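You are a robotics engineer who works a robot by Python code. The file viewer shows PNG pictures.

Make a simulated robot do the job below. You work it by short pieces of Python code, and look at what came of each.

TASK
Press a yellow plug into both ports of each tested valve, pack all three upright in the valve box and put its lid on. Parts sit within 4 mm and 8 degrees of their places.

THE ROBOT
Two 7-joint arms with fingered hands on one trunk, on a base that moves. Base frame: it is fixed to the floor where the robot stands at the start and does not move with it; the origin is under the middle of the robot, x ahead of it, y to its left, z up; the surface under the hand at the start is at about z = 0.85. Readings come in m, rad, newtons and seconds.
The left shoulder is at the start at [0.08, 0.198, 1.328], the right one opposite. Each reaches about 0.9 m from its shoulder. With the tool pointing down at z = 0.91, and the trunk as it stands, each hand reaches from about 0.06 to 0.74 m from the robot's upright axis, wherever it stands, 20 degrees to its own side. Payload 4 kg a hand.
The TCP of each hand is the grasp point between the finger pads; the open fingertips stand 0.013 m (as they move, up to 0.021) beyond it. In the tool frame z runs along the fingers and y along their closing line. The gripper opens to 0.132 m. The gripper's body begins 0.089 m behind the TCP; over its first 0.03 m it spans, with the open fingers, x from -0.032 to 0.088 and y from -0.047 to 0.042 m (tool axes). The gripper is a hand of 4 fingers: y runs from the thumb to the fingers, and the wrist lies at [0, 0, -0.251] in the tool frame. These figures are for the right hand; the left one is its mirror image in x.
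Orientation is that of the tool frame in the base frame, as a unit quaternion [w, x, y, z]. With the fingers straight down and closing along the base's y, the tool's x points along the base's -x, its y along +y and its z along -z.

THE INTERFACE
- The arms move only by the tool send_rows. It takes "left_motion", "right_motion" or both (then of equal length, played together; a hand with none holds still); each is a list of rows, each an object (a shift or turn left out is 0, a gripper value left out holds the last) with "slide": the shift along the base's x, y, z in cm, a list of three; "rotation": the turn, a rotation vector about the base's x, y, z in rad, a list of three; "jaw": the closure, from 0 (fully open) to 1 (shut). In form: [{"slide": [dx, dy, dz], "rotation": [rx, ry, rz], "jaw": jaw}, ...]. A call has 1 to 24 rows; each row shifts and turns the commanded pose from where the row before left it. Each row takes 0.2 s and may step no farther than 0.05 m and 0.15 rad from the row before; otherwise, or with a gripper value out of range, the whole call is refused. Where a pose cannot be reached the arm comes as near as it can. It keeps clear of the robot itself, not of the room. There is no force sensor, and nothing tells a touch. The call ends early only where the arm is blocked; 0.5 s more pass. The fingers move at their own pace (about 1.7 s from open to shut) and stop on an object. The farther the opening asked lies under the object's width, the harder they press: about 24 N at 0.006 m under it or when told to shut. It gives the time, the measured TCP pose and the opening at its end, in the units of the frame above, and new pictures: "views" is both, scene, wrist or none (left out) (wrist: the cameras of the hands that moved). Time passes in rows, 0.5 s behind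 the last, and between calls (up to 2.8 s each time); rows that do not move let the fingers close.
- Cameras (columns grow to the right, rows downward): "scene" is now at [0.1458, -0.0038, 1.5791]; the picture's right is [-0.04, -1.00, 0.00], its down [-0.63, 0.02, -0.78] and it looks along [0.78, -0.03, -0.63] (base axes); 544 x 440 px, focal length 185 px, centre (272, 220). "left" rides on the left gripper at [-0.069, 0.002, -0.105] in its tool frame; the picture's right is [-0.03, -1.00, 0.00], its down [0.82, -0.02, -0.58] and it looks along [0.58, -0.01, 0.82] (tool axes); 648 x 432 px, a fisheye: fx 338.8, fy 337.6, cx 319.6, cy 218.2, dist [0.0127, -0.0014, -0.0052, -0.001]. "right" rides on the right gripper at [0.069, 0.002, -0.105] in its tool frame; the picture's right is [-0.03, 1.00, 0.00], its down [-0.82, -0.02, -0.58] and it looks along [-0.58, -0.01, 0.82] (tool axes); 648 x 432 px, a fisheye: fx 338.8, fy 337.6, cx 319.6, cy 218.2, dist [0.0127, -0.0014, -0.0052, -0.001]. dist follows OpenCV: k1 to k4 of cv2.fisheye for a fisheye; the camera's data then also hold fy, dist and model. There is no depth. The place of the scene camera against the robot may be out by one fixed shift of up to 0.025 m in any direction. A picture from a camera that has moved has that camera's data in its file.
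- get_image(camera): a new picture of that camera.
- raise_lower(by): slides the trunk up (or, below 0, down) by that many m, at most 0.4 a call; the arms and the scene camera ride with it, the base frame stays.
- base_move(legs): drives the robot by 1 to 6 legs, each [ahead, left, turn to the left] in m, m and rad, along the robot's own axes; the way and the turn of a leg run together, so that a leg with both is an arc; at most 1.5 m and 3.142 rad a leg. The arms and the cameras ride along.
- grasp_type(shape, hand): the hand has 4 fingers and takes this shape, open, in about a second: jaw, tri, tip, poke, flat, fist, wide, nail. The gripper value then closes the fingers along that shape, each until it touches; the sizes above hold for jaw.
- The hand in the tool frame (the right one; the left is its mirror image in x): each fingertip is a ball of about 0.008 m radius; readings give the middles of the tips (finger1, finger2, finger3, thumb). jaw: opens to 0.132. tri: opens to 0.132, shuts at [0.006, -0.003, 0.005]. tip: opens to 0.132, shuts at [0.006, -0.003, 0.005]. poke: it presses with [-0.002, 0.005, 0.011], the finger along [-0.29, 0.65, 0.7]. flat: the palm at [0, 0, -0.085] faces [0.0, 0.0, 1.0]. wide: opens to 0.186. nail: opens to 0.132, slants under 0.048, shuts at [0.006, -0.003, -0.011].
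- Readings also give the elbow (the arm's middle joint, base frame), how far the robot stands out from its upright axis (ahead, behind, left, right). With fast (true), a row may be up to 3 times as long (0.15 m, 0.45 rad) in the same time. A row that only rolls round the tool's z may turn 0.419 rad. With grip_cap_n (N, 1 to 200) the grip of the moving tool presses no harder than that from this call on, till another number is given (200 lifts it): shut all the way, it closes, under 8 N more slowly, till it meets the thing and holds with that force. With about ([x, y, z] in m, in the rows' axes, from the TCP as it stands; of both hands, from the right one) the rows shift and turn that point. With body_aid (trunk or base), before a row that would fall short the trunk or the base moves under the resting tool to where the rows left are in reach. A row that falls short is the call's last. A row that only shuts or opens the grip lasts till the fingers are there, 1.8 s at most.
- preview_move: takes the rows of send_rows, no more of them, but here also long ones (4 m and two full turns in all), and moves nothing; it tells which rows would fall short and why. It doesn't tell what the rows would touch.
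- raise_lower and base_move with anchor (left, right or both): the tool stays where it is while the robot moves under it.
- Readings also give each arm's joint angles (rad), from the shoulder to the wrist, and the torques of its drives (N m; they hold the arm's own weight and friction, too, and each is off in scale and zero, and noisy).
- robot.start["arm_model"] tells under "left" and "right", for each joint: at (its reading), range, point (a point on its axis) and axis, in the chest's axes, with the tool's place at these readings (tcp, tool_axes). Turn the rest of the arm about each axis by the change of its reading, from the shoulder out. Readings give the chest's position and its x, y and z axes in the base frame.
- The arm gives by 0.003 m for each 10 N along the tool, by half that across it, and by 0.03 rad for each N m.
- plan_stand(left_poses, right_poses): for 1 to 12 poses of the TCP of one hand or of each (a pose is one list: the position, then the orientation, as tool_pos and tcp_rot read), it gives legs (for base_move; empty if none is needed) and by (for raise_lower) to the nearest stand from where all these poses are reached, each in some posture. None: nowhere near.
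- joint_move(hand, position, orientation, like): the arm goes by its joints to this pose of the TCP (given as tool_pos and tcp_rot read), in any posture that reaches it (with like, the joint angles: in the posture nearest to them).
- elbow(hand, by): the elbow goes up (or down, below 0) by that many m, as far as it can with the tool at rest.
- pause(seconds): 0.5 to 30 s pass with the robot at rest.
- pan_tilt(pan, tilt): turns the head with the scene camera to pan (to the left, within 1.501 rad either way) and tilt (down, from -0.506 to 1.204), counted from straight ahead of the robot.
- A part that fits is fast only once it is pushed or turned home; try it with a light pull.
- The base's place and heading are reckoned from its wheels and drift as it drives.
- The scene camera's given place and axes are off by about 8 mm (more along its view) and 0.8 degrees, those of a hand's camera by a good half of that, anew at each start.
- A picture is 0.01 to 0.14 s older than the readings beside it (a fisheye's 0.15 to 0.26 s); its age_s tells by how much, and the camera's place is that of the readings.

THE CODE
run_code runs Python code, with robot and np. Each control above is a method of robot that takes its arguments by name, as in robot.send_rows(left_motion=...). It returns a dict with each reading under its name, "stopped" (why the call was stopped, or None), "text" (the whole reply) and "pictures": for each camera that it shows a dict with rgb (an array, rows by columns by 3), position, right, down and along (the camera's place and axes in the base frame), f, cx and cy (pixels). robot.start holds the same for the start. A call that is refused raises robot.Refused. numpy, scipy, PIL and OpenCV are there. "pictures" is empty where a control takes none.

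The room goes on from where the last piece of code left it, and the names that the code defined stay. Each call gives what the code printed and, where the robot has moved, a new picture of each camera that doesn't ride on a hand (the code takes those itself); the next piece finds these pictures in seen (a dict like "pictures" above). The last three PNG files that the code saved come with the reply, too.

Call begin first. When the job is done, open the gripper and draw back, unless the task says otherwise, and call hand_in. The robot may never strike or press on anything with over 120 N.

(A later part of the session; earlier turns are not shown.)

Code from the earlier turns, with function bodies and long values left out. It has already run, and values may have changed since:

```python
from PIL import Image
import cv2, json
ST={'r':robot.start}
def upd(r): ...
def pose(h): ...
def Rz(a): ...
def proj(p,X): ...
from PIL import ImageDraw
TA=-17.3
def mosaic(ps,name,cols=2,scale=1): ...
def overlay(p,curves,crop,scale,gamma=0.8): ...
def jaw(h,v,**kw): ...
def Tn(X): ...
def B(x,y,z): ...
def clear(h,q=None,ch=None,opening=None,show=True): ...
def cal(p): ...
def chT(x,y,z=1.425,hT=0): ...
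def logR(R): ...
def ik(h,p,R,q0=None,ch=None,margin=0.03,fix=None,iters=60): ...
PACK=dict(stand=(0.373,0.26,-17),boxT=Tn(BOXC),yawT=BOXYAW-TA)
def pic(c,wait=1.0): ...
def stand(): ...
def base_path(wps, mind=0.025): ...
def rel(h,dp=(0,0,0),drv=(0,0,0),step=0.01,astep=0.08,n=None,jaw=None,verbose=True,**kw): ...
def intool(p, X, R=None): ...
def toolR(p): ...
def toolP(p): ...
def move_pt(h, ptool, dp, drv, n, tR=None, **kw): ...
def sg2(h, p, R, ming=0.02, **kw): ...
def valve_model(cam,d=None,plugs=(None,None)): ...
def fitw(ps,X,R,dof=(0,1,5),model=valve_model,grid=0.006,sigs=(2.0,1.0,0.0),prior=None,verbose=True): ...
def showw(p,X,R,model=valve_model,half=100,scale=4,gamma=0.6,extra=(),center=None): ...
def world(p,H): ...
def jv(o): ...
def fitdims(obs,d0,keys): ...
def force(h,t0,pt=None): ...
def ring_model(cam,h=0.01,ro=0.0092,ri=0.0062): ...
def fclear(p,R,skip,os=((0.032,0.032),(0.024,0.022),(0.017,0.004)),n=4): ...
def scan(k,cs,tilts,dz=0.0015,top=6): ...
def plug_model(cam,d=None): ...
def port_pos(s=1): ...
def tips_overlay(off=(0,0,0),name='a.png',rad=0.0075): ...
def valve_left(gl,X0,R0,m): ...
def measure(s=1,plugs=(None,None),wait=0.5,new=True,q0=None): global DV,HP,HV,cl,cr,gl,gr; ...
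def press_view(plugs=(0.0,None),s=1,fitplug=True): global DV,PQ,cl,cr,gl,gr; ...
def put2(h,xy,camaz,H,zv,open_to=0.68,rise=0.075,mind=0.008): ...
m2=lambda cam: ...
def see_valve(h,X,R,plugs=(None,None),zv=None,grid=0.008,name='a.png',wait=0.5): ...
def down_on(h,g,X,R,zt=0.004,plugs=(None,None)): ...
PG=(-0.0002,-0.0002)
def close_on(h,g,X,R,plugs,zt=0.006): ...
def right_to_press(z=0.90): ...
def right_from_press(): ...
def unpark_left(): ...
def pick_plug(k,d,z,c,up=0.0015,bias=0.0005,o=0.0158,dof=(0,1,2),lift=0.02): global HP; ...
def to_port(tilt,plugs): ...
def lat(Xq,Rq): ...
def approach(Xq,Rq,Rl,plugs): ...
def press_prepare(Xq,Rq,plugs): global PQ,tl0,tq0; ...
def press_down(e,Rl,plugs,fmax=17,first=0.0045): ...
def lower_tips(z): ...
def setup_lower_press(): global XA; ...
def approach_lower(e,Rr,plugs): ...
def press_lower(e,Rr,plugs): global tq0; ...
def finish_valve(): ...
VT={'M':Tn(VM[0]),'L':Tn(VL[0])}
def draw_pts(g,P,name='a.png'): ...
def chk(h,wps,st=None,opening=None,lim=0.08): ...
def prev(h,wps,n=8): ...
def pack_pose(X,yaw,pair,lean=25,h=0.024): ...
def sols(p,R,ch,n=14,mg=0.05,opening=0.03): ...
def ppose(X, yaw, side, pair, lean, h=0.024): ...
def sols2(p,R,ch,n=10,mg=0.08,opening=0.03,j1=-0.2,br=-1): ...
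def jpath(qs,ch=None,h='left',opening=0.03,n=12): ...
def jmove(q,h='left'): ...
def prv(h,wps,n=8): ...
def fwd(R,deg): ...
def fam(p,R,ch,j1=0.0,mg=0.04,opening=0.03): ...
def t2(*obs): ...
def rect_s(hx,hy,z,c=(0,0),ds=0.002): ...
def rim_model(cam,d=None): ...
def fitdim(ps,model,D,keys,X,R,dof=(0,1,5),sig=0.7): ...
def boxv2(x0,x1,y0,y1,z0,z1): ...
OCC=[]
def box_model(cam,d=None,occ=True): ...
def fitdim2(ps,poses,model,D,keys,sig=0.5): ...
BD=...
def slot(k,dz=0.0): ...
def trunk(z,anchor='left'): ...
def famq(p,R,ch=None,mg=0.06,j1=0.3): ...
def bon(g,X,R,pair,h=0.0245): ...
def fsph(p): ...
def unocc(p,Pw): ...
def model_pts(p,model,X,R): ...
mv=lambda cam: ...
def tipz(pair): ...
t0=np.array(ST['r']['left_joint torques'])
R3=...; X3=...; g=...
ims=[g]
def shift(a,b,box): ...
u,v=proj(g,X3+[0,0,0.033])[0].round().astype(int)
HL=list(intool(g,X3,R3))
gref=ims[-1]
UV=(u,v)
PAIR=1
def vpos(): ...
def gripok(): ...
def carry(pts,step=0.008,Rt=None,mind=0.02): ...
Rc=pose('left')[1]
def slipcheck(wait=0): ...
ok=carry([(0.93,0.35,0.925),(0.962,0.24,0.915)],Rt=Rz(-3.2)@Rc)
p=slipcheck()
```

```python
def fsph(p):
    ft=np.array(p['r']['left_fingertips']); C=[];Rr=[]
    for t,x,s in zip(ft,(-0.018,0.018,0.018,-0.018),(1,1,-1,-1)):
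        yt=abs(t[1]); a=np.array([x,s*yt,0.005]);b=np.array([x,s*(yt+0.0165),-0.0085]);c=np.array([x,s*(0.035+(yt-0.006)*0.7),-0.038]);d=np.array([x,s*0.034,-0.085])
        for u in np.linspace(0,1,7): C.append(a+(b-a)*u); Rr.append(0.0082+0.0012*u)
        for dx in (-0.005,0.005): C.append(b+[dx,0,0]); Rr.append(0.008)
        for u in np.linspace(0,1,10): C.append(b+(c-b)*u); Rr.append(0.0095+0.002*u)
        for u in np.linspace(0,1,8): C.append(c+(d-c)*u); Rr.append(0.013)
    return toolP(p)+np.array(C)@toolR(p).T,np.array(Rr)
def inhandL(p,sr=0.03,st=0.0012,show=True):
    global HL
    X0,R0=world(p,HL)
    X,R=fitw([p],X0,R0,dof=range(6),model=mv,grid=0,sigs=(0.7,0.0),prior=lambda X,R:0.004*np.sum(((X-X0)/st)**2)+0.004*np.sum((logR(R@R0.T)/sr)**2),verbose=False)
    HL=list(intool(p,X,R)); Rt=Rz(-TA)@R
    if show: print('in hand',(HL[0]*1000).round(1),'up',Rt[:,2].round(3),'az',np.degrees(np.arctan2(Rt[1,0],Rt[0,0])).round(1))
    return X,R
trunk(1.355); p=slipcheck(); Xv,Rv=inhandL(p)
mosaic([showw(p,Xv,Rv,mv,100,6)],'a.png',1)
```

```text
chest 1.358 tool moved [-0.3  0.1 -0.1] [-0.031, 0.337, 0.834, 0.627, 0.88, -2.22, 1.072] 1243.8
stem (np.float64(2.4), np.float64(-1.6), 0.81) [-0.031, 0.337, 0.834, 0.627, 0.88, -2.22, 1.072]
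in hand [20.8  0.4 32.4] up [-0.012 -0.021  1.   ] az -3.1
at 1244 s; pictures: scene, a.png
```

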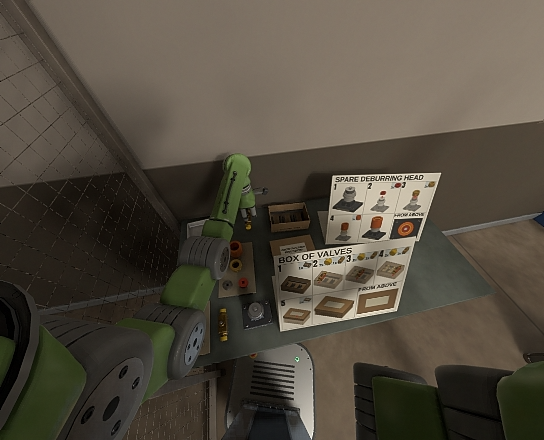

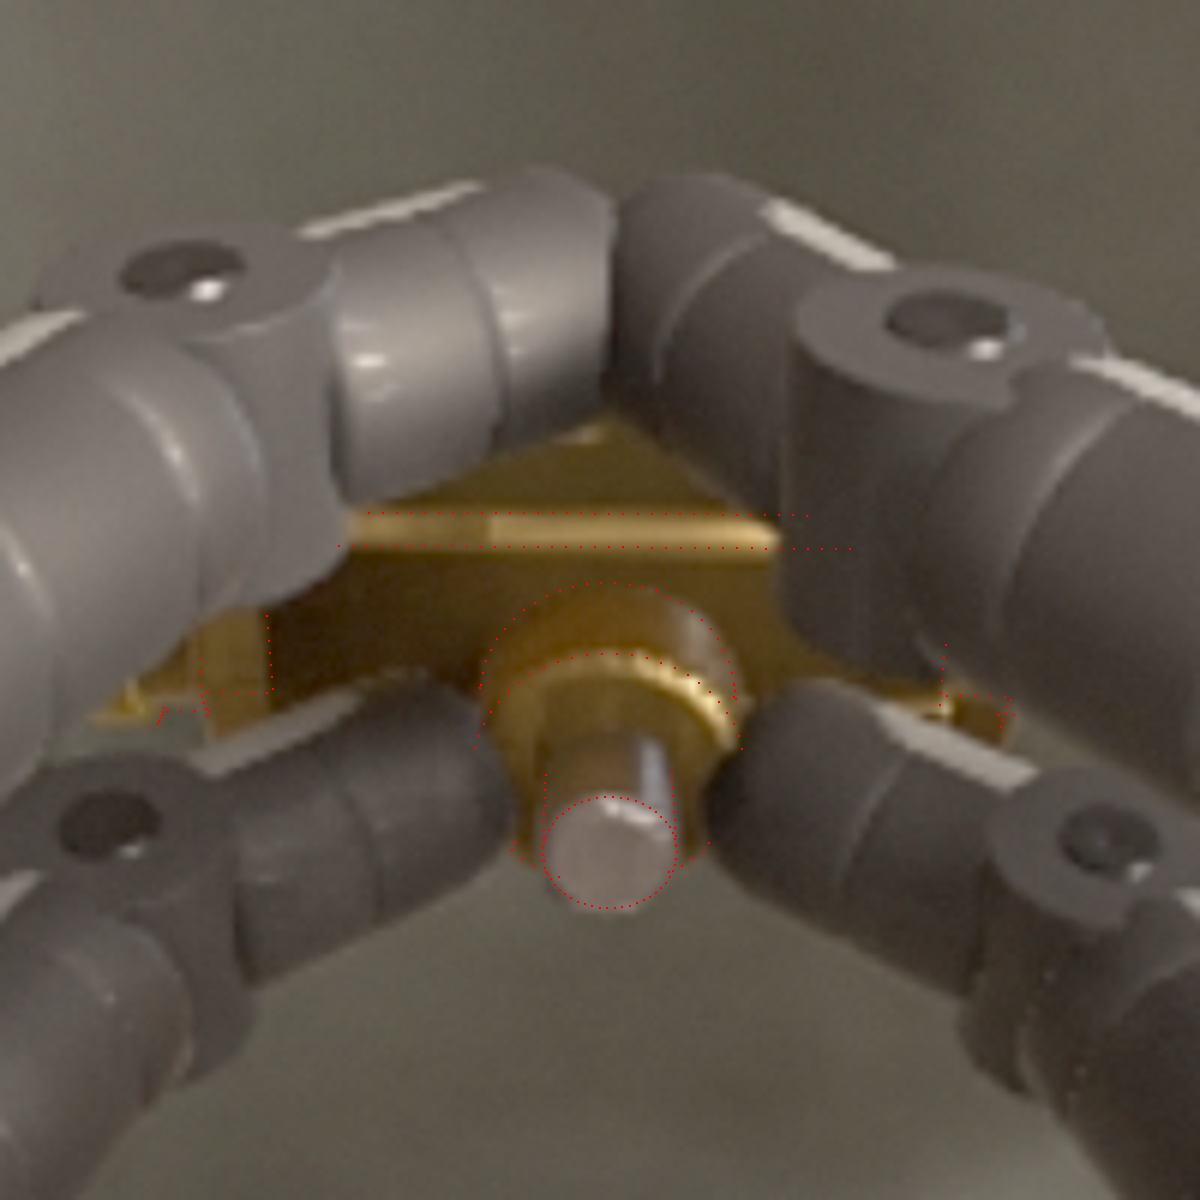

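```python
BXX,BXR=B(*PACK['boxT']),Rz(TA+PACK['yawT'])
def boxview(k,wait=0.5,fitv=True,dof=(0,1,2,5),name='a.png',grid=0):
    global BXX,BXR,gb
    gb=cal(pic('left',wait)); Xv,Rv=inhandL(gb) if fitv else world(gb,HL)
    OCC[:]=[(v@Rv.T+Xv-BXX)@BXR for v in valve_model(np.array([0,0,1.]),None,PG)[2][:1]]+[(boxv2(-0.048,0.048,-0.014,0.014,-0.015,0.015)@Rv.T+Xv-BXX)@BXR]+[boxv2(-0.048,0.048,j*BD['pitch']-0.014,j*BD['pitch']+0.014,0,0.031) for j in FILLED]
    z0=BXX[2]; BXX,BXR=fitw([gb],BXX,BXR,dof=dof,model=box_model,grid=grid,sigs=(1.2,0.6,0.0),prior=lambda X,R:0.002*((X[2]-z0)/0.002)**2)
    e=BXR.T@(Xv-BXX)-[0,k*BD['pitch'],0.0154]; Rr=BXR.T@Rv; yaw=np.arctan2(Rr[1,0]*np.sign(Rr[0,0]),abs(Rr[0,0]))
    print('box T',Tn(BXX).round(4),'yaw',(np.degrees(np.arctan2(BXR[1,0],BXR[0,0]))-TA).round(2),'| valve-seat mm',(e*1000).round(1),'yaw',np.degrees(yaw).round(1),'up',Rr[:,2].round(3))
    crop=(130,0,510,330); sc=3; im=Image.fromarray(overlay(gb,[],crop,sc,0.5)); dr=ImageDraw.Draw(im)
    for (X,R,m,col) in ((BXX,BXR,box_model,'red'),(Xv,Rv,mv,'cyan')):
        P,T=model_pts(gb,m,X,R)
        for q in (proj(gb,P@R.T+X)+0.5-crop[:2])*sc: dr.rectangle([q[0]-.5,q[1]-.5,q[0]+.5,q[1]+.5],fill=col)
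    im.save(name); return e,yaw,Rr
FILLED=[]
s=Tn(slot(1))
ok=carry([(0.966,0.20,0.936),(s[0],s[1],0.936)]); print(ST['r']['left_joint angles'])
e,yaw,Rr=boxview(1,grid=0.003)
```

```text
left at [ 0.9786 -0.106   0.9684] err mm [-2.5304  0.246  -1.6779] ang 0.16 open 0.0043 t 1245.6
left {'wall': (0.066, 'wrist')}
left at [ 0.9623 -0.1978  0.9706] err mm [2.7131 1.8572 0.5125] ang 0.15 open 0.0043 t 1248.5
left {'wall': (0.056, 'wrist')}
[-0.239, 0.77, 0.518, 0.389, 0.75, -2.009, 1.145]
in hand [21.   0.6 32.1] up [-0.019 -0.032  0.999] az -3.6
score 0.486
box T [0.9687 0.0493 0.851 ] yaw -3.24 | valve-seat mm [ 2.2  1.  70.1] yaw -0.3 up [-0.018 -0.033  0.999]
at 1249 s; pictures: scene, a.png
```

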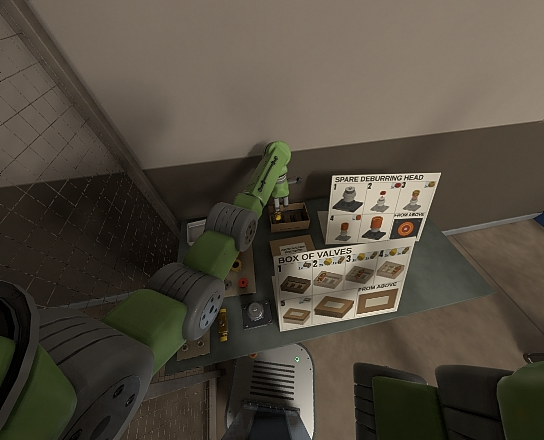

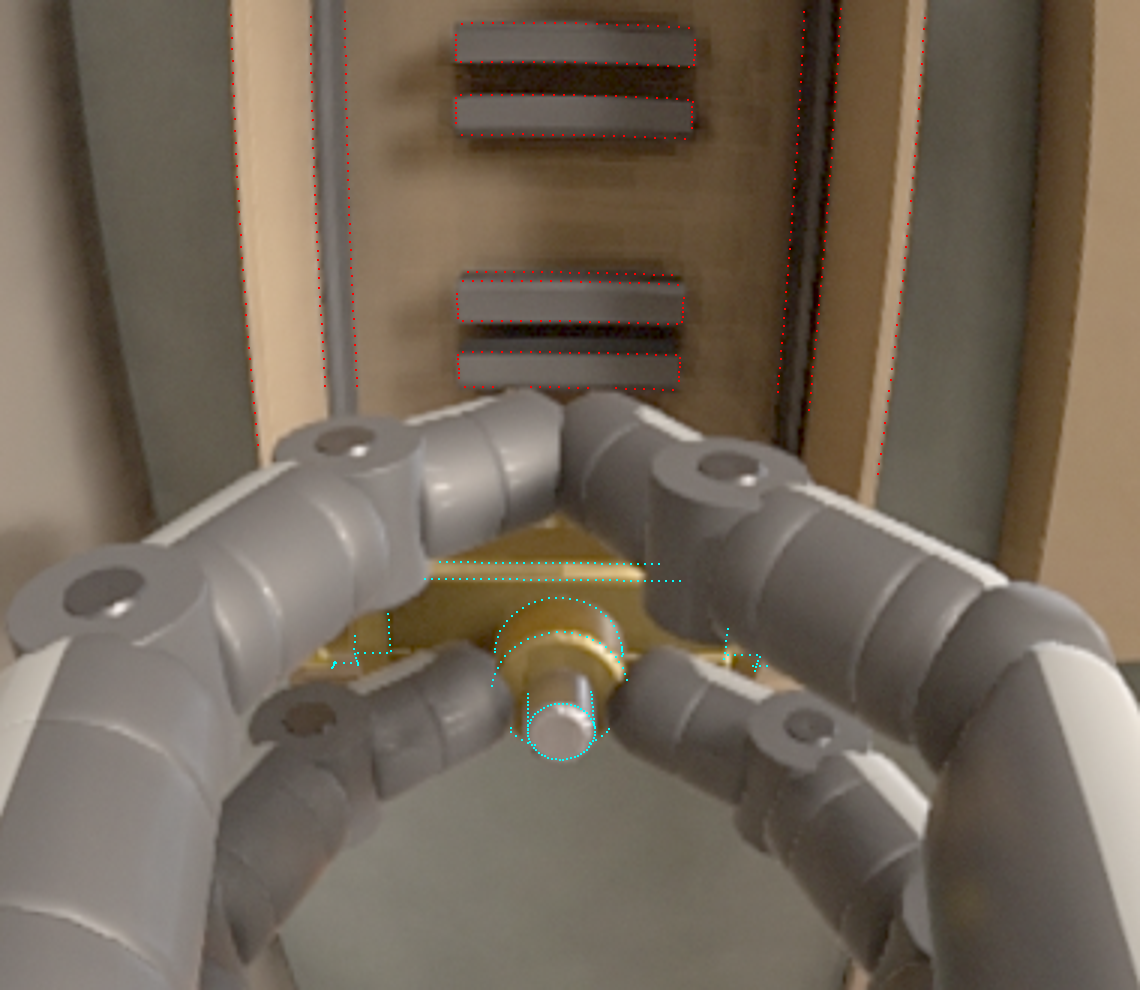

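```python
def down_to(e,yaw,z,k=1.0,step=0.006):
    dp=BXR@np.array([-e[0]*k,-e[1]*k,z-e[2]]); n=max(1,int(np.ceil(np.linalg.norm(dp)/step)))
    return move_pt('left',HL[0],dp,[0,0,-yaw*k],n)
p_,R_=pose('left'); print(prv('left',[(p_+[0,0,-0.074],R_)]))
r=down_to(e,yaw,0.058); e,yaw,Rr=boxview(1)
if np.hypot(e[0],e[1])<0.002:
    r=down_to(e,yaw,0.032); e,yaw,Rr=boxview(1)
if np.hypot(e[0],e[1])<0.0025:
    r=down_to(e,yaw,0.0185); e,yaw,Rr=boxview(1)
print(ST['r']['left_joint angles'],ST['r']['chest position'][2]); clear('left');
```

```text
True
in hand [21.   0.6 32. ] up [-0.021 -0.035  0.999] az -3.1
score 0.502
box T [0.97   0.0497 0.8514] yaw -3.17 | valve-seat mm [-0.4 -0.6 58. ] yaw 0.1 up [-0.019 -0.036  0.999]
in hand [21.1  0.7 32. ] up [-0.022 -0.041  0.999] az -3.7
score 0.475
box T [0.9699 0.0502 0.8515] yaw -3.22 | valve-seat mm [-0.2 -0.9 32. ] yaw -0.5 up [-0.02  -0.043  0.999]
in hand [21.   0.6 31.8] up [-0.02  -0.041  0.999] az -3.7
score 0.473
box T [0.969  0.05   0.8523] yaw -3.12 | valve-seat mm [ 0.6 -0.8 18.3] yaw -0.5 up [-0.018 -0.042  0.999]
[-0.243, 0.794, 0.379, 0.391, 0.665, -1.841, 1.068] 1.3582
left {'sheet1': (0.072, 'mid'), 'wall': (0.059, 'wrist')}
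at 1254 s; pictures: scene, a.png
```

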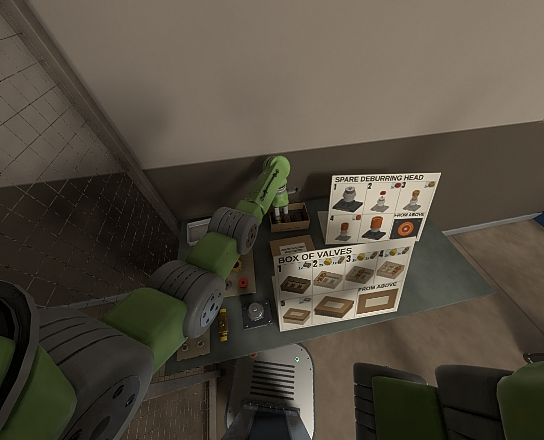

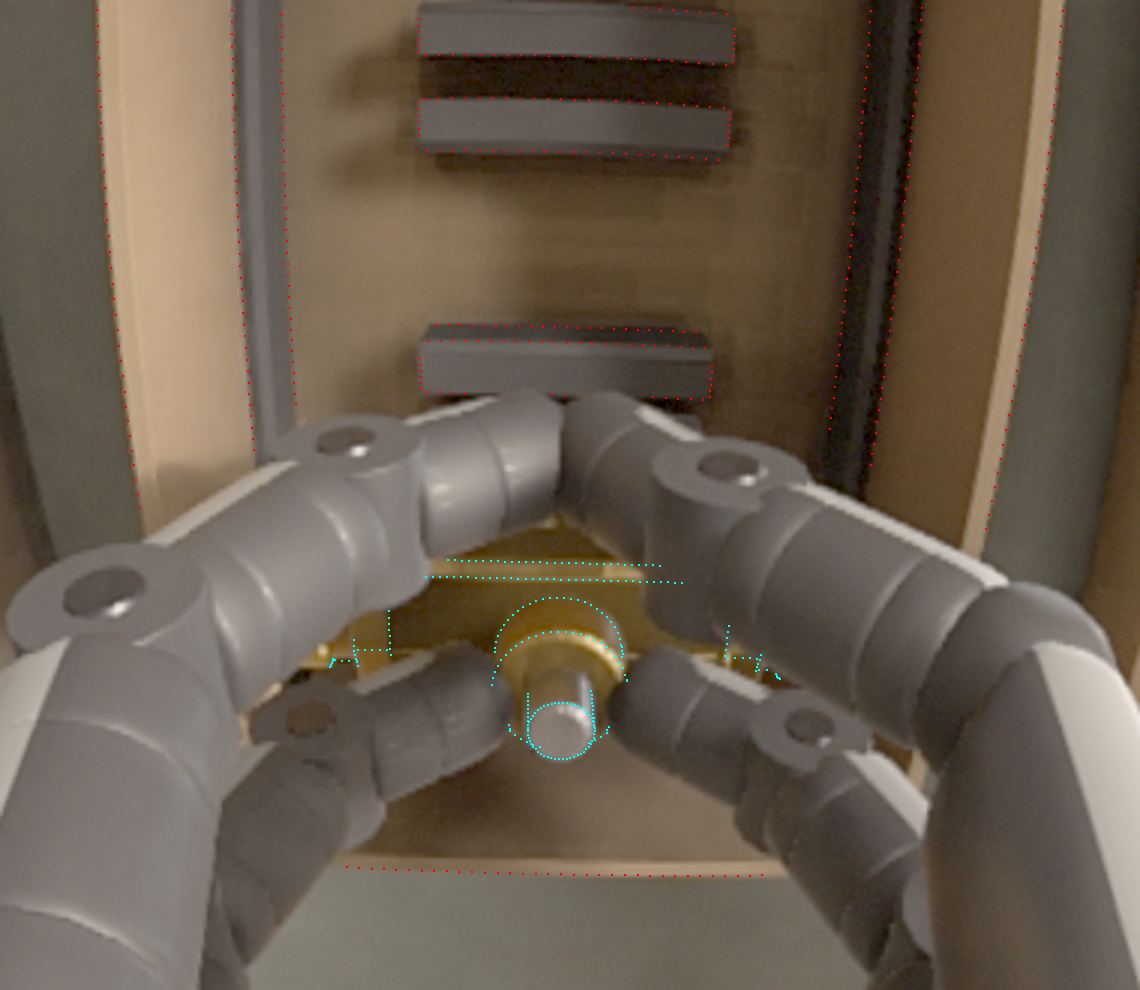

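```python
t0=np.array(ST['r']['left_joint torques'])
for z in (0.013,0.008,0.004):
    r=down_to(e,yaw,z,k=0.5,step=0.002); F=force('left',t0); e,yaw,Rr=boxview(1); print('F',F)
    if F[2]>5 or e[2]-z>0.002: print('RESISTS'); break
```

```text
in hand [20.9  0.6 31.7] up [-0.023 -0.043  0.999] az -3.6
score 0.458
box T [0.9688 0.0499 0.8514] yaw -3.16 | valve-seat mm [ 0.4 -0.2 13.2] yaw -0.4 up [-0.021 -0.044  0.999]
F [-0.1  0.1 -0.2]
in hand [20.9  0.6 31.7] up [-0.023 -0.042  0.999] az -3.0
score 0.473
box T [0.9686 0.05   0.8516] yaw -3.16 | valve-seat mm [0.1 0.3 7.6] yaw 0.1 up [-0.02  -0.043  0.999]
F [-0.8 -0.   0.3]
in hand [21.   0.7 31.5] up [-0.025 -0.05   0.998] az -2.9
score 0.47
box T [0.9685 0.0503 0.8517] yaw -3.1 | valve-seat mm [-0.2 -0.4  4.2] yaw 0.2 up [-0.022 -0.052  0.998]
F [ 0.5  0.2 -0.7]
at 1259 s; pictures: scene, a.png
```

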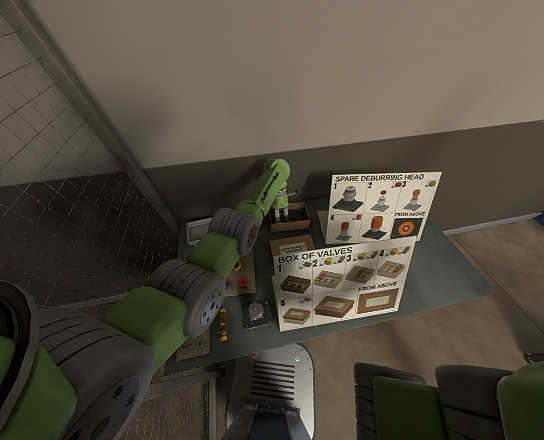

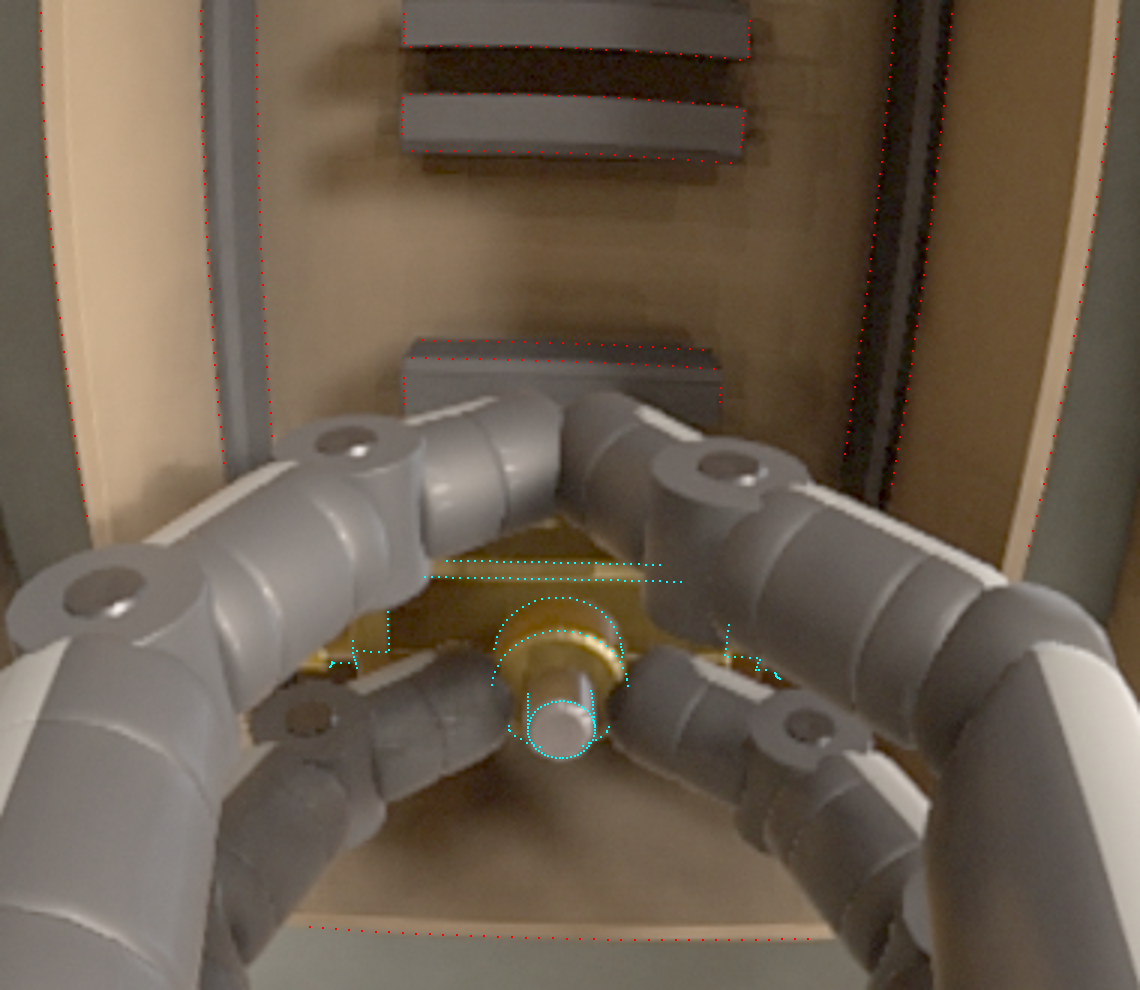

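```python
def settle(n=6,fmax=4.0):
    for i in range(n):
        rel('left',[0,0,-0.0018],n=2,verbose=False); F=force('left',t0); print(Tn(vpos()).round(4),F)
        if F[2]>fmax: break
settle(); e,yaw,Rr=boxview(1,name='b.png')
if abs(e[2])<0.003:
    jaw('left',jv(0.026)); rel('left',[0,0,0.012],step=0.003); rel('left',[0,0,0.05],step=0.008)
    g=cal(pic('left',0.5)); Image.fromarray(overlay(g,[],(0,0,648,432),2,0.5)).save('a.png')
```

```text
[0.9724 0.1055 0.8705] [-0.7 -0.5  0.3]
[0.973  0.1051 0.8675] [0.1 0.  0.4]
[0.9735 0.1067 0.8689] [-0.6  0.3  1.7]
[0.9714 0.1052 0.8668] [2.2 0.3 5.8]
in hand [20.3  0.7 31.3] up [-0.015 -0.024  1.   ] az -2.8
score 0.46
box T [0.9684 0.0488 0.852 ] yaw -3.15 | valve-seat mm [0.  0.3 0.1] yaw 0.3 up [-0.014 -0.025  1.   ]
left jaw 0.803030303030303 open 0.0267 [[-0.017, 0.0208, 0.0047], [0.0186, 0.0219, 0.0054], [0.0175, -0.0198, 0.005], [-0.0177, -0.0209, 0.0053]]
left T [0.97   0.0881 0.9117] moved-cmd mm [-0.1  0.4 -1.1] open 0.0263 t 1264.3
left T [0.9698 0.0878 0.9621] moved-cmd mm [-0.3 -0.2  0.4] open 0.0265 t 1266.6
at 1267 s; pictures: scene, b.png, a.png
```

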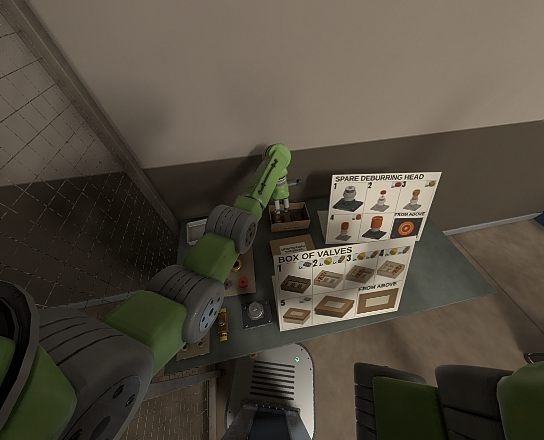

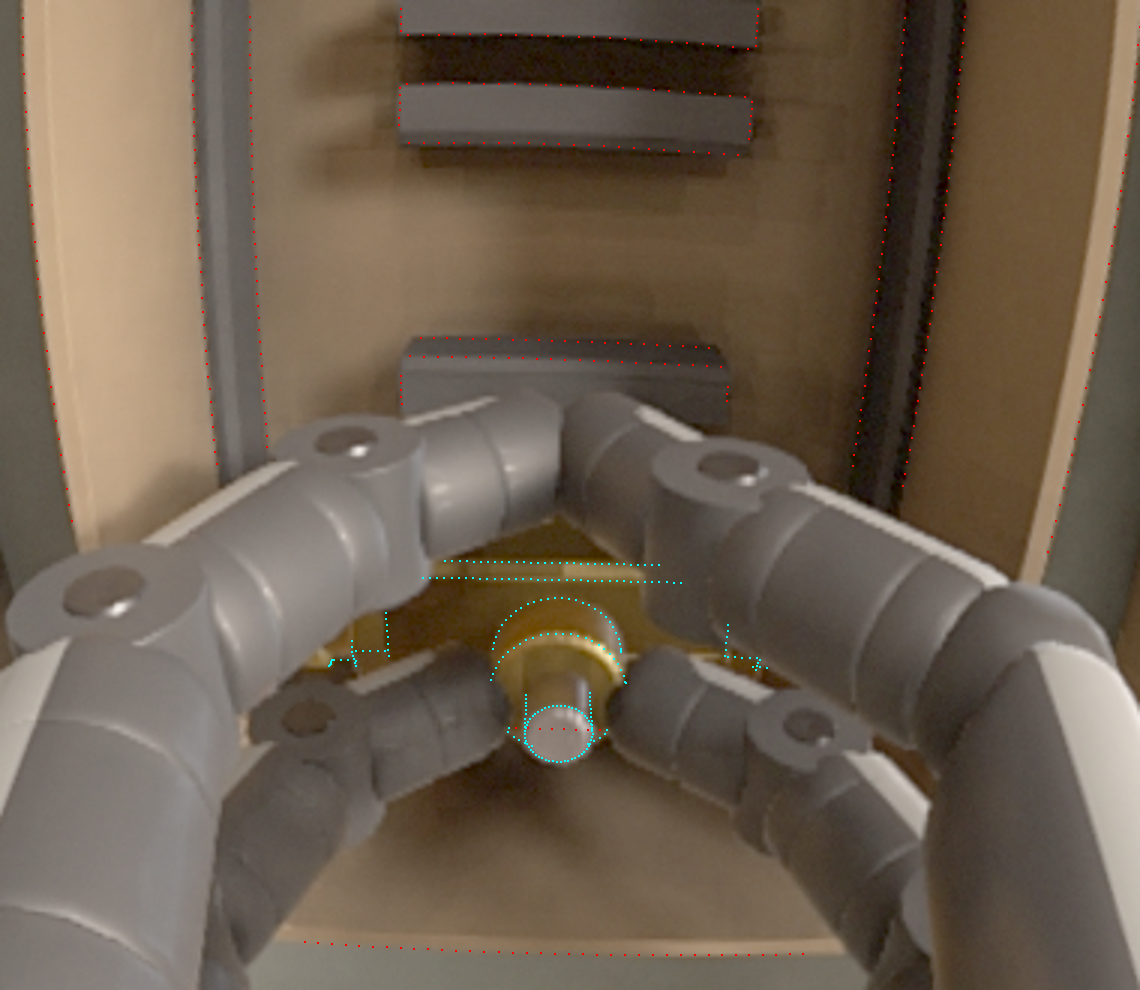

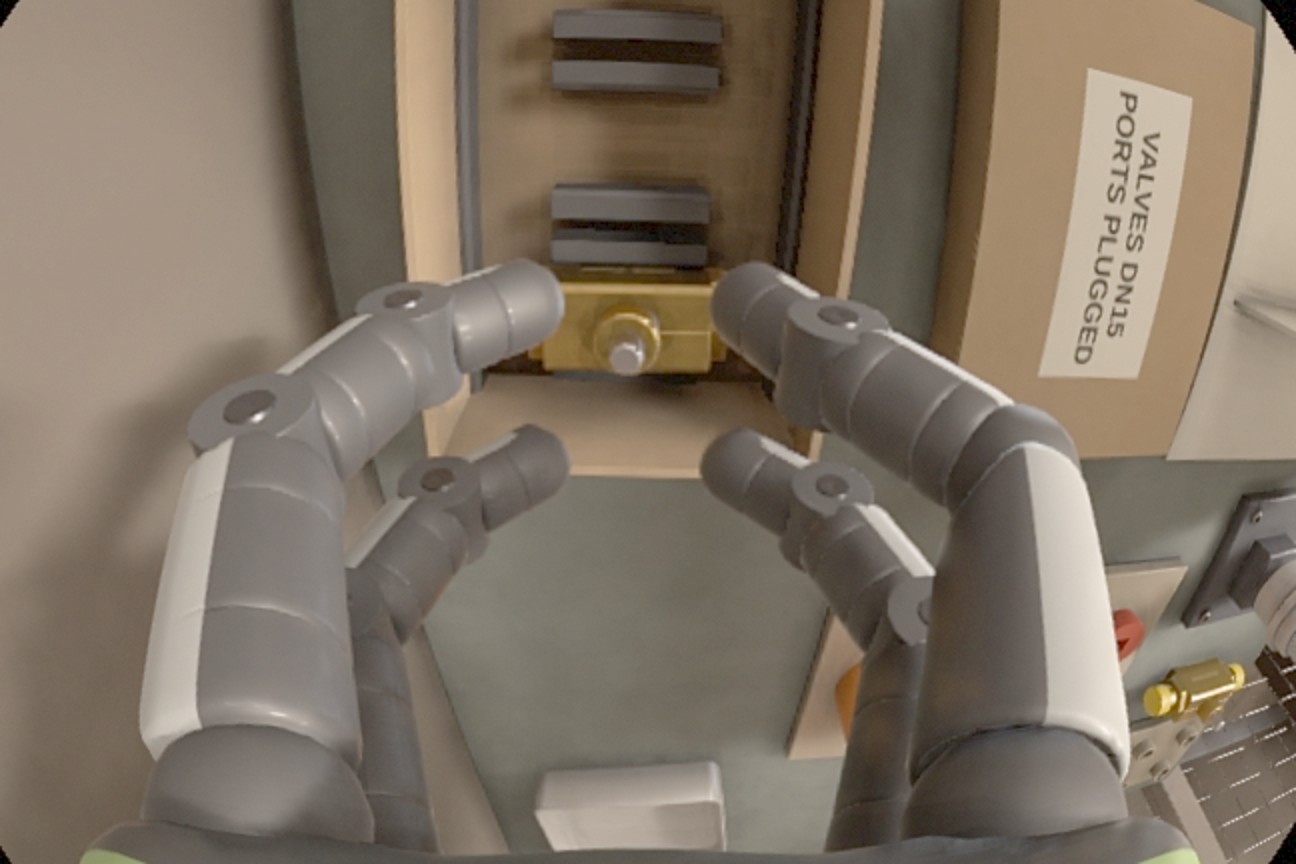

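```python
FILLED=[1]; PACK['boxT']=np.array([0.969,0.0498,0.8515])
sx,sy,sh=stand(); print(sx,sy,sh)
for dx in (0,0.025):
  for cz in (1.36,1.33,1.30):
    ch=chT(sx+dx,sy,cz,sh); s=''
    for lean in (12,16,20):
        F=fam(*ppose(slot(-1),-3.2,-1,-1,lean,h=0.025),ch,-0.3); s+=' | lean %d n %d'%(lean,len(F))+(' j4max %.2f sheet %.3f..%.3f'%(max(f[0][3] for f in F),min(f[1][0] for f in F),max(f[1][0] for f in F)) if F else '')
    print(dx,cz,s)
for lean in (12,16,20):
    S=sols2(*ppose(B(*VT['M']),0,-1,-1,lean,h=0.027),chT(sx,sy,1.42,sh),j1=0.4); print(lean,S[:1])
```

```text
0.3281748524058752 0.2509793908256987 -16.77274166609055
0 1.36  | lean 12 n 0 | lean 16 n 0 | lean 20 n 5 j4max 0.44 sheet 0.082..0.099
0 1.33  | lean 12 n 0 | lean 16 n 8 j4max 0.64 sheet 0.056..0.109 | lean 20 n 5 j4max 0.75 sheet 0.054..0.058
0 1.3  | lean 12 n 5 j4max 0.68 sheet 0.043..0.046 | lean 16 n 6 j4max 0.81 sheet 0.044..0.051 | lean 20 n 6 j4max 0.90 sheet 0.049..0.049
0.025 1.36  | lean 12 n 6 j4max 0.71 sheet 0.061..0.130 | lean 16 n 6 j4max 0.83 sheet 0.057..0.065 | lean 20 n 6 j4max 0.90 sheet 0.059..0.063
0.025 1.33  | lean 12 n 7 j4max 0.88 sheet 0.046..0.058 | lean 16 n 6 j4max 0.94 sheet 0.050..0.053 | lean 20 n 8 j4max 1.03 sheet 0.056..0.062
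0.025 1.3  | lean 12 n 6 j4max 0.96 sheet 0.044..0.044 | lean 16 n 7 j4max 1.03 sheet 0.050..0.052 | lean 20 n 8 j4max 1.12 sheet 0.056..0.060
12 [(0.045, 'fence', 'wrist', array([ 0.51, -0.24,  0.32,  1.76,  1.13, -2.4 ,  0.76]))]
16 [(0.028, 'fence', 'wrist', array([ 0.56, -0.56,  0.97,  1.27,  1.03, -2.17,  0.53]))]
20 [(0.012, 'fence', 'wrist', array([ 0.61, -0.23,  0.34,  1.68,  1.28, -2.42,  0.7 ]))]
at 1267 s; pictures: none, as the robot has not moved
```

```python
R16=ppose(np.zeros(3),0,-1,-1,16)[1]
jaw('left',jv(0.029))
r=sg2('left',B(0.955,0.20,0.975),R16,step=0.025,mind=0.035)
r=sg2('left',B(0.88,0.37,0.97),R16,step=0.025,mind=0.03)
trunk(1.44)
r=base_path([(0.352,0.253,stand()[2])])
wM=ppose(B(*VT['M'])+[0,0,0.04],0,-1,-1,16,h=0.027); chk('left',[wM]); print(prv('left',[wM,ppose(B(*VT['M']),0,-1,-1,16,h=0.025)]))
```

```text
left jaw 0.7803030303030303 open 0.0282 [[-0.0176, 0.0217, 0.0056], [0.0181, 0.0218, 0.0054], [0.0182, -0.0219, 0.0048], [-0.0182, -0.0215, 0.0042]]
left at [ 0.9771 -0.087   0.9761] err mm [-0.0343 -0.6427  1.1   ] ang 0.34 open 0.0286 t 1269.3
left {'wall': (0.079, 'wrist')}
left at [0.9528 0.0993 0.9688] err mm [-2.2324  1.1675 -1.2   ] ang 0.19 open 0.0286 t 1271.5
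left {'orange': (0.058, 'finger')}
chest 1.3827 tool moved [ 1.   0.5 -0.6] [0.356, -0.274, 1.264, 0.867, 1.183, -2.372, 0.913] 1274.6
{('left', 'orange'): (0.059, 'finger')}
stand [  0.347   0.251 -17.117] t 1276.0
[0.766 0.433 0.932] [ 0.59 -0.82  1.31  1.32  1.19 -2.4   0.69] 0.0 {'orange': (0.055, 'finger'), 'ring': (0.077, 'finger'), 'fence': (0.028, 'wrist')}
True
at 1276 s; pictures: scene
```

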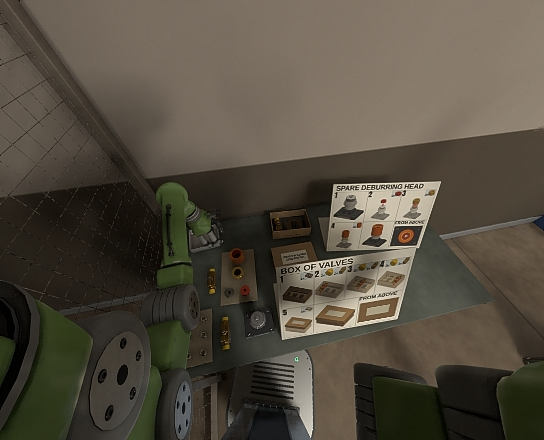

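```python
r=upd(robot.raise_lower(by=0.045)); print(r['chest position'],r['text'].split('\n')[0])
r=sg2('left',B(0.84,0.41,0.95),wM[1],step=0.015,mind=0.02); print(ST['r']['left_joint angles'],ST['r']['chest position'][2])
r=sg2('left',*wM,step=0.008,mind=0.02); print(ST['r']['left_joint angles'],ST['r']['chest position'][2])
g,X,R=see_valve('left',B(*VT['M']),Rz(TA),PG,zv=0.8650); d,dy=bon(g,X,R,-1,h=0.0275)
```

```text
[0.4127, 0.137, 1.4273] t: 1277.2
left at [0.9274 0.1475 0.9492] err mm [-1.0528 -0.5678 -0.8   ] ang 0.1 open 0.0286 t 1279.6
left {'orange': (0.065, 'finger'), 'fence': (0.051, 'wrist')}
[0.468, -0.496, 1.18, 1.066, 1.089, -2.246, 0.688] 1.4273
STOPPED: stopped in row 10 (left hand): the arm was blocked (arm near the robot's body); the commanded pose is now the measured one
left at [0.8724 0.1859 0.935 ] err mm [ 8.0189 -5.2768  2.6774] ang 0.1 open 0.0286 t 1282.1
left {'fence': (0.029, 'wrist')}
[0.578, -0.73, 1.194, 1.251, 1.077, -2.239, 0.567] 1.4273
score 0.391
valve T [0.7638 0.4153 0.8647] az 0.6 in tool [ 4.8 -9.7 70.9]
target-tip mm (T) [ -9.8   3.6 -42.1] yaw err 0.6 closing tilt -0.1
at 1283 s; pictures: scene, a.png
```

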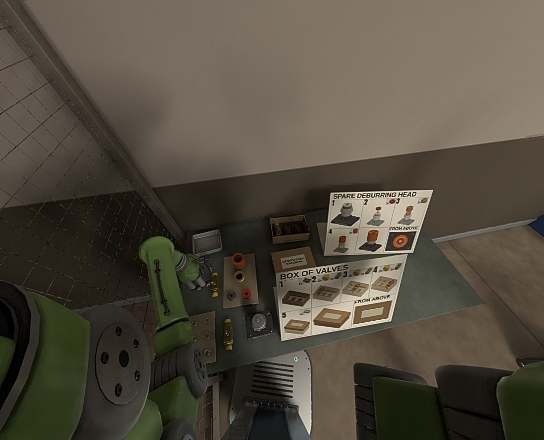

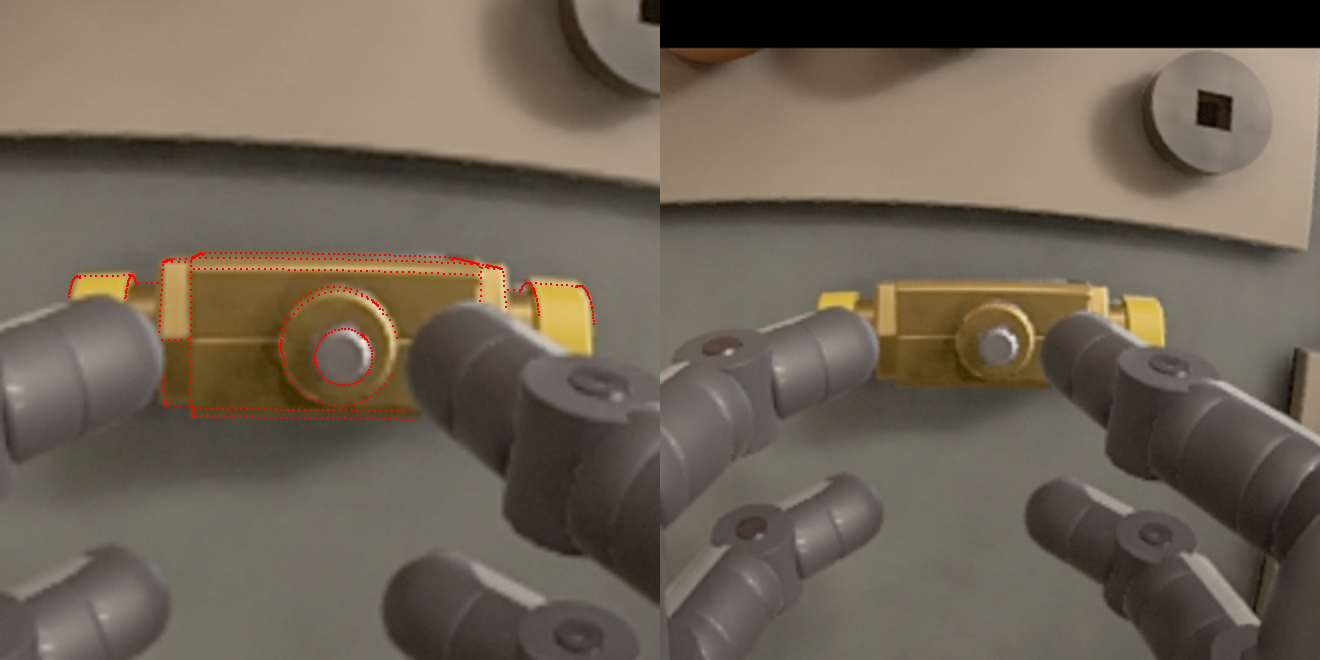

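```python
p0=pose('left')[0]; r=upd(robot.elbow(hand='left',by=-0.08)); print(r['left_joint angles'],r['left_elbow'],r['chest position'][2],((pose('left')[0]-p0)*1000).round(1),r['t']); clear('left')
for p in (pose('left')[0]+np.r_[d[:2],-0.02],pose('left')[0]+d): print(ik('left',p,pose('left')[1])[0].round(3))
```

```text
[0.578, -0.691, 1.136, 1.361, 1.185, -2.391, 0.695] [0.5861, 0.2581, 1.1412] 1.4063 [ 0.2  0.  -0.1] 1284.1
left {'fence': (0.03, 'wrist')}
[ 0.594 -0.683  1.061  1.385  1.138 -2.331  0.623]
[ 0.594 -0.641  0.976  1.383  1.085 -2.257  0.561]
at 1284 s; pictures: scene
```

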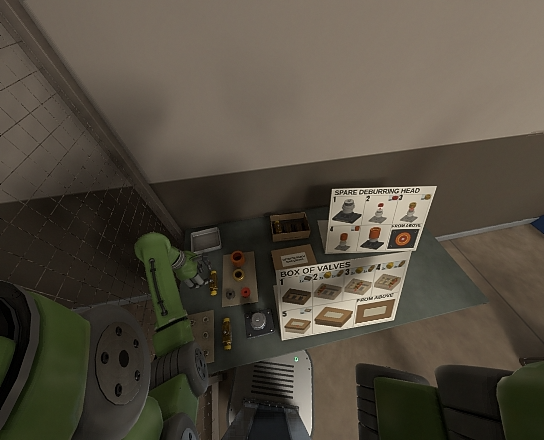

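```python
PAIR=-1; HB=0.0275
move_pt('left',[-0.018,0,0.005],d+[0,0,0.016],[0,0,dy],6)
g,X,R=see_valve('left',X,R,PG,zv=0.8648,grid=0.003); d,dy=bon(g,X,R,PAIR,h=HB); print(ST['r']['left_joint angles'])
move_pt('left',[-0.018,0,0.005],d+[0,0,0.003],[0,0,dy],4)
g,X,R=see_valve('left',X,R,PG,zv=0.8648,grid=0.002); d,dy=bon(g,X,R,PAIR,h=HB); print(ST['r']['left_joint angles'],Tn(tipz(PAIR))); clear('left');
```

```text
score 0.425
valve T [0.7656 0.4152 0.8643] az 0.7 in tool [-6.1  0.5 48.3]
target-tip mm (T) [  0.5  -0.4 -17.4] yaw err 0.2 closing tilt -0.0
[0.6, -0.686, 1.049, 1.388, 1.121, -2.304, 0.606]
score 0.421
valve T [0.7651 0.4151 0.8635] az 0.5 in tool [-9.6 -0.2 34.4]
target-tip mm (T) [-0.2  0.  -3.1] yaw err -0.4 closing tilt -0.1
[0.599, -0.663, 1.004, 1.379, 1.08, -2.248, 0.569] [0.7658 0.4176 0.8946]
left {'ring': (0.076, 'finger'), 'fence': (0.027, 'wrist')}
at 1288 s; pictures: scene, a.png
```

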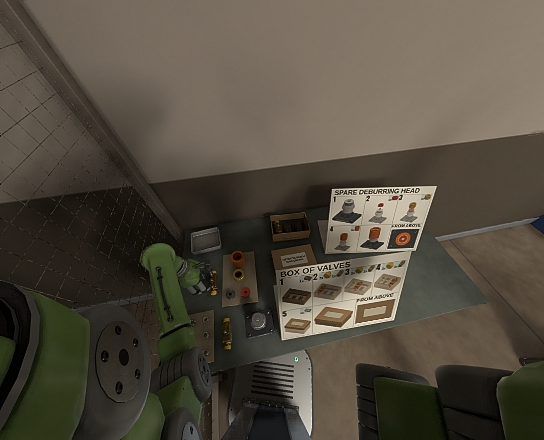

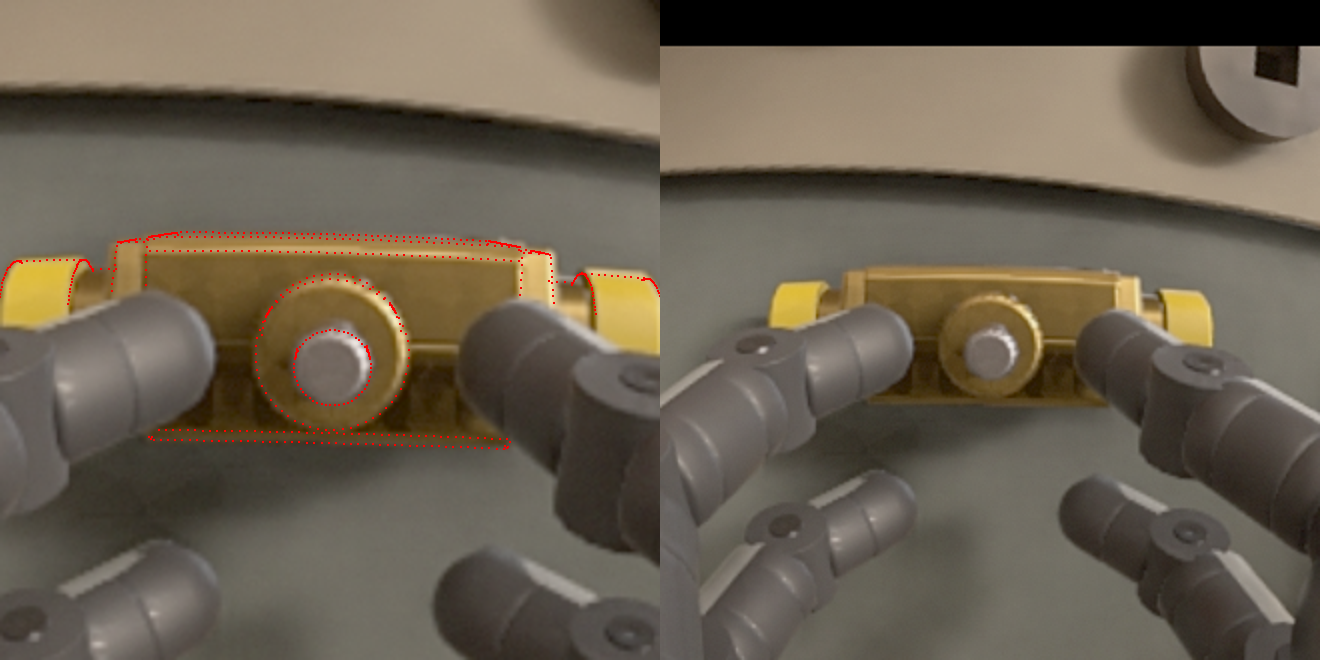

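```python
t0=np.array(ST['r']['left_joint torques'])
def touch(n=6,fmax=2.5,first=0.002):
    st=first
    for i in range(n):
        rel('left',[0,0,-st],n=2 if st>0.0015 else 1,verbose=False); F=force('left',t0); print(Tn(tipz(PAIR)).round(4),F); st=0.001
        if F[2]>fmax: break
touch()
g,X,R=see_valve('left',X,R,PG,zv=0.8642,grid=0.002); d,dy=bon(g,X,R,PAIR,h=HB)
```

```text
[0.7651 0.4154 0.8923] [ 2.5  0.2 -1.1]
[0.7653 0.4154 0.892 ] [ 0.7 -1.   1.9]
[0.7649 0.4174 0.8914] [ 0.3 -0.8  2.5]
[0.7654 0.4161 0.8913] [ 0.  -1.5  5.1]
score 0.423
valve T [0.7658 0.4153 0.8645] az 0.7 in tool [-10.5  -0.6  31.2]
target-tip mm (T) [-0.4 -0.1  0.3] yaw err -0.2 closing tilt 0.5
at 1291 s; pictures: scene, a.png
```

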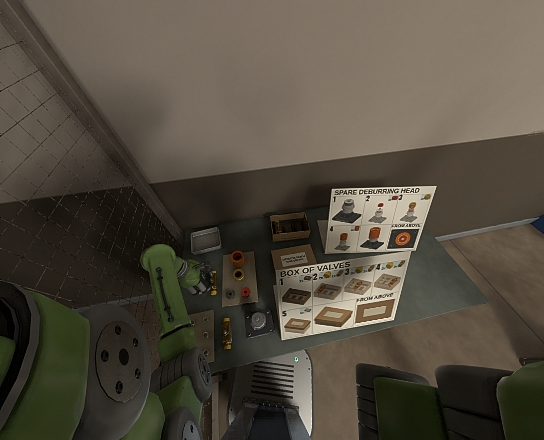

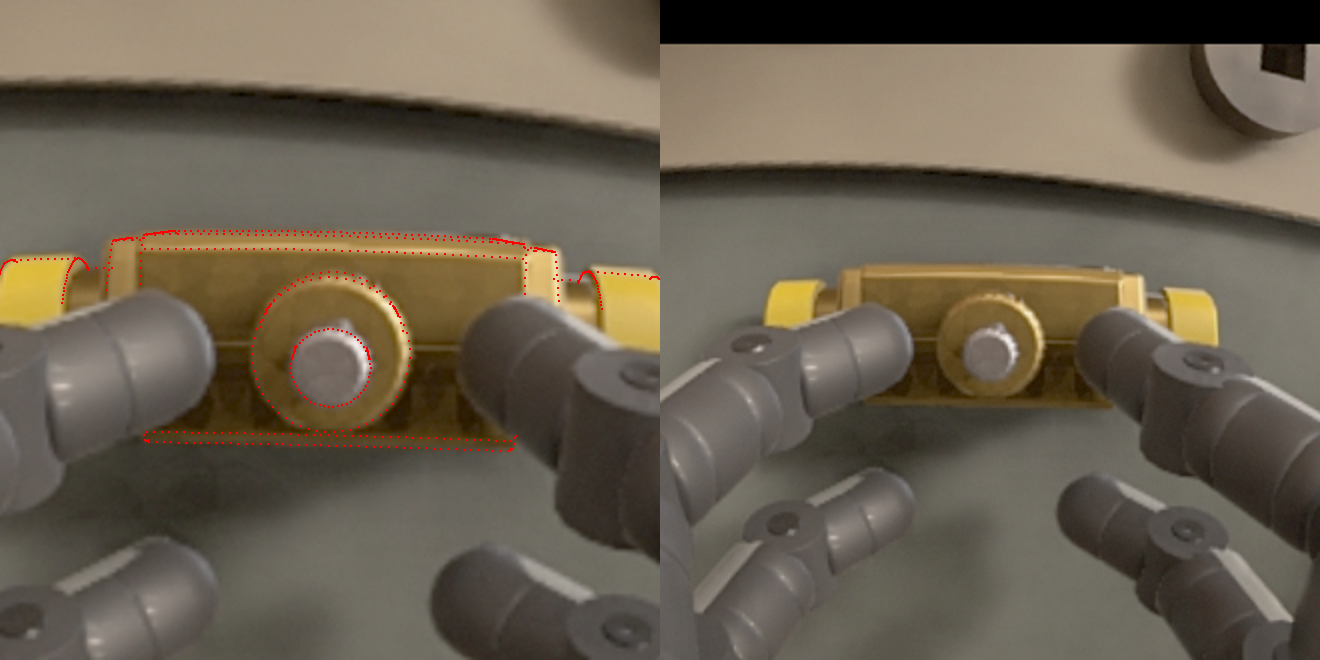

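```python
def grip_and_test(g,X,R):
    global HL,gref,UV
    jaw('left',1.0,grip_cap_n=200); print(force('left',t0))
    HL=list(intool(g,X,R)); g1=cal(pic('left',0.5)); Xv,Rv=inhandL(g1,sr=0.04)
    u,v=proj(g1,Xv+[0,0,0.033])[0].round().astype(int); UV=(u,v)
    rel('left',[0,0,0.008],n=5); print(force('left',t0)); gref=g1
    for w in (0.5,4):
        p=slipcheck(w); print(ST['r']['left_fingertips'],gripok())
    gref=p; Xv,Rv=inhandL(p); mosaic([showw(g1,*world(g1,HL),None,110,3),showw(p,Xv,Rv,mv,110,3)],'a.png')
grip_and_test(g,X,R)
```

```text
left jaw 1.0 open 0.0221 [[-0.0178, 0.0175, 0.0055], [0.0185, 0.0145, 0.0059], [0.018, -0.0148, 0.0052], [-0.0185, -0.0239, 0.0067]]
[-0.1 -0.3  7. ]
in hand [-10.7  -1.8  31.6] up [ 0.007 -0.006  1.   ] az 0.7
left T [0.7642 0.4339 0.8965] moved-cmd mm [-2.7 -1.1 -4.2] open 0.0122 t 1293.3
[-0.7  0.5 -3.5]
stem (np.float64(8.0), np.float64(-2.2), 0.83) [0.595, -0.668, 1.009, 1.382, 1.079, -2.246, 0.571]
[[-0.0179, 0.0103, 0.0053], [0.0179, 0.0042, 0.0053], [0.0175, -0.0059, 0.0049], [-0.0174, -0.0175, 0.0056]] True
stem (np.float64(7.2), np.float64(-2.8), 0.97) [0.595, -0.668, 1.009, 1.382, 1.079, -2.246, 0.571]
[[-0.0179, 0.0103, 0.0053], [0.0181, 0.0029, 0.0039], [0.0175, -0.0059, 0.0049], [-0.0198, -0.0165, 0.0037]] True
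in hand [-11.5  -4.3  32. ] up [ 0.016 -0.009  1.   ] az 1.6
at 1298 s; pictures: scene, a.png
```

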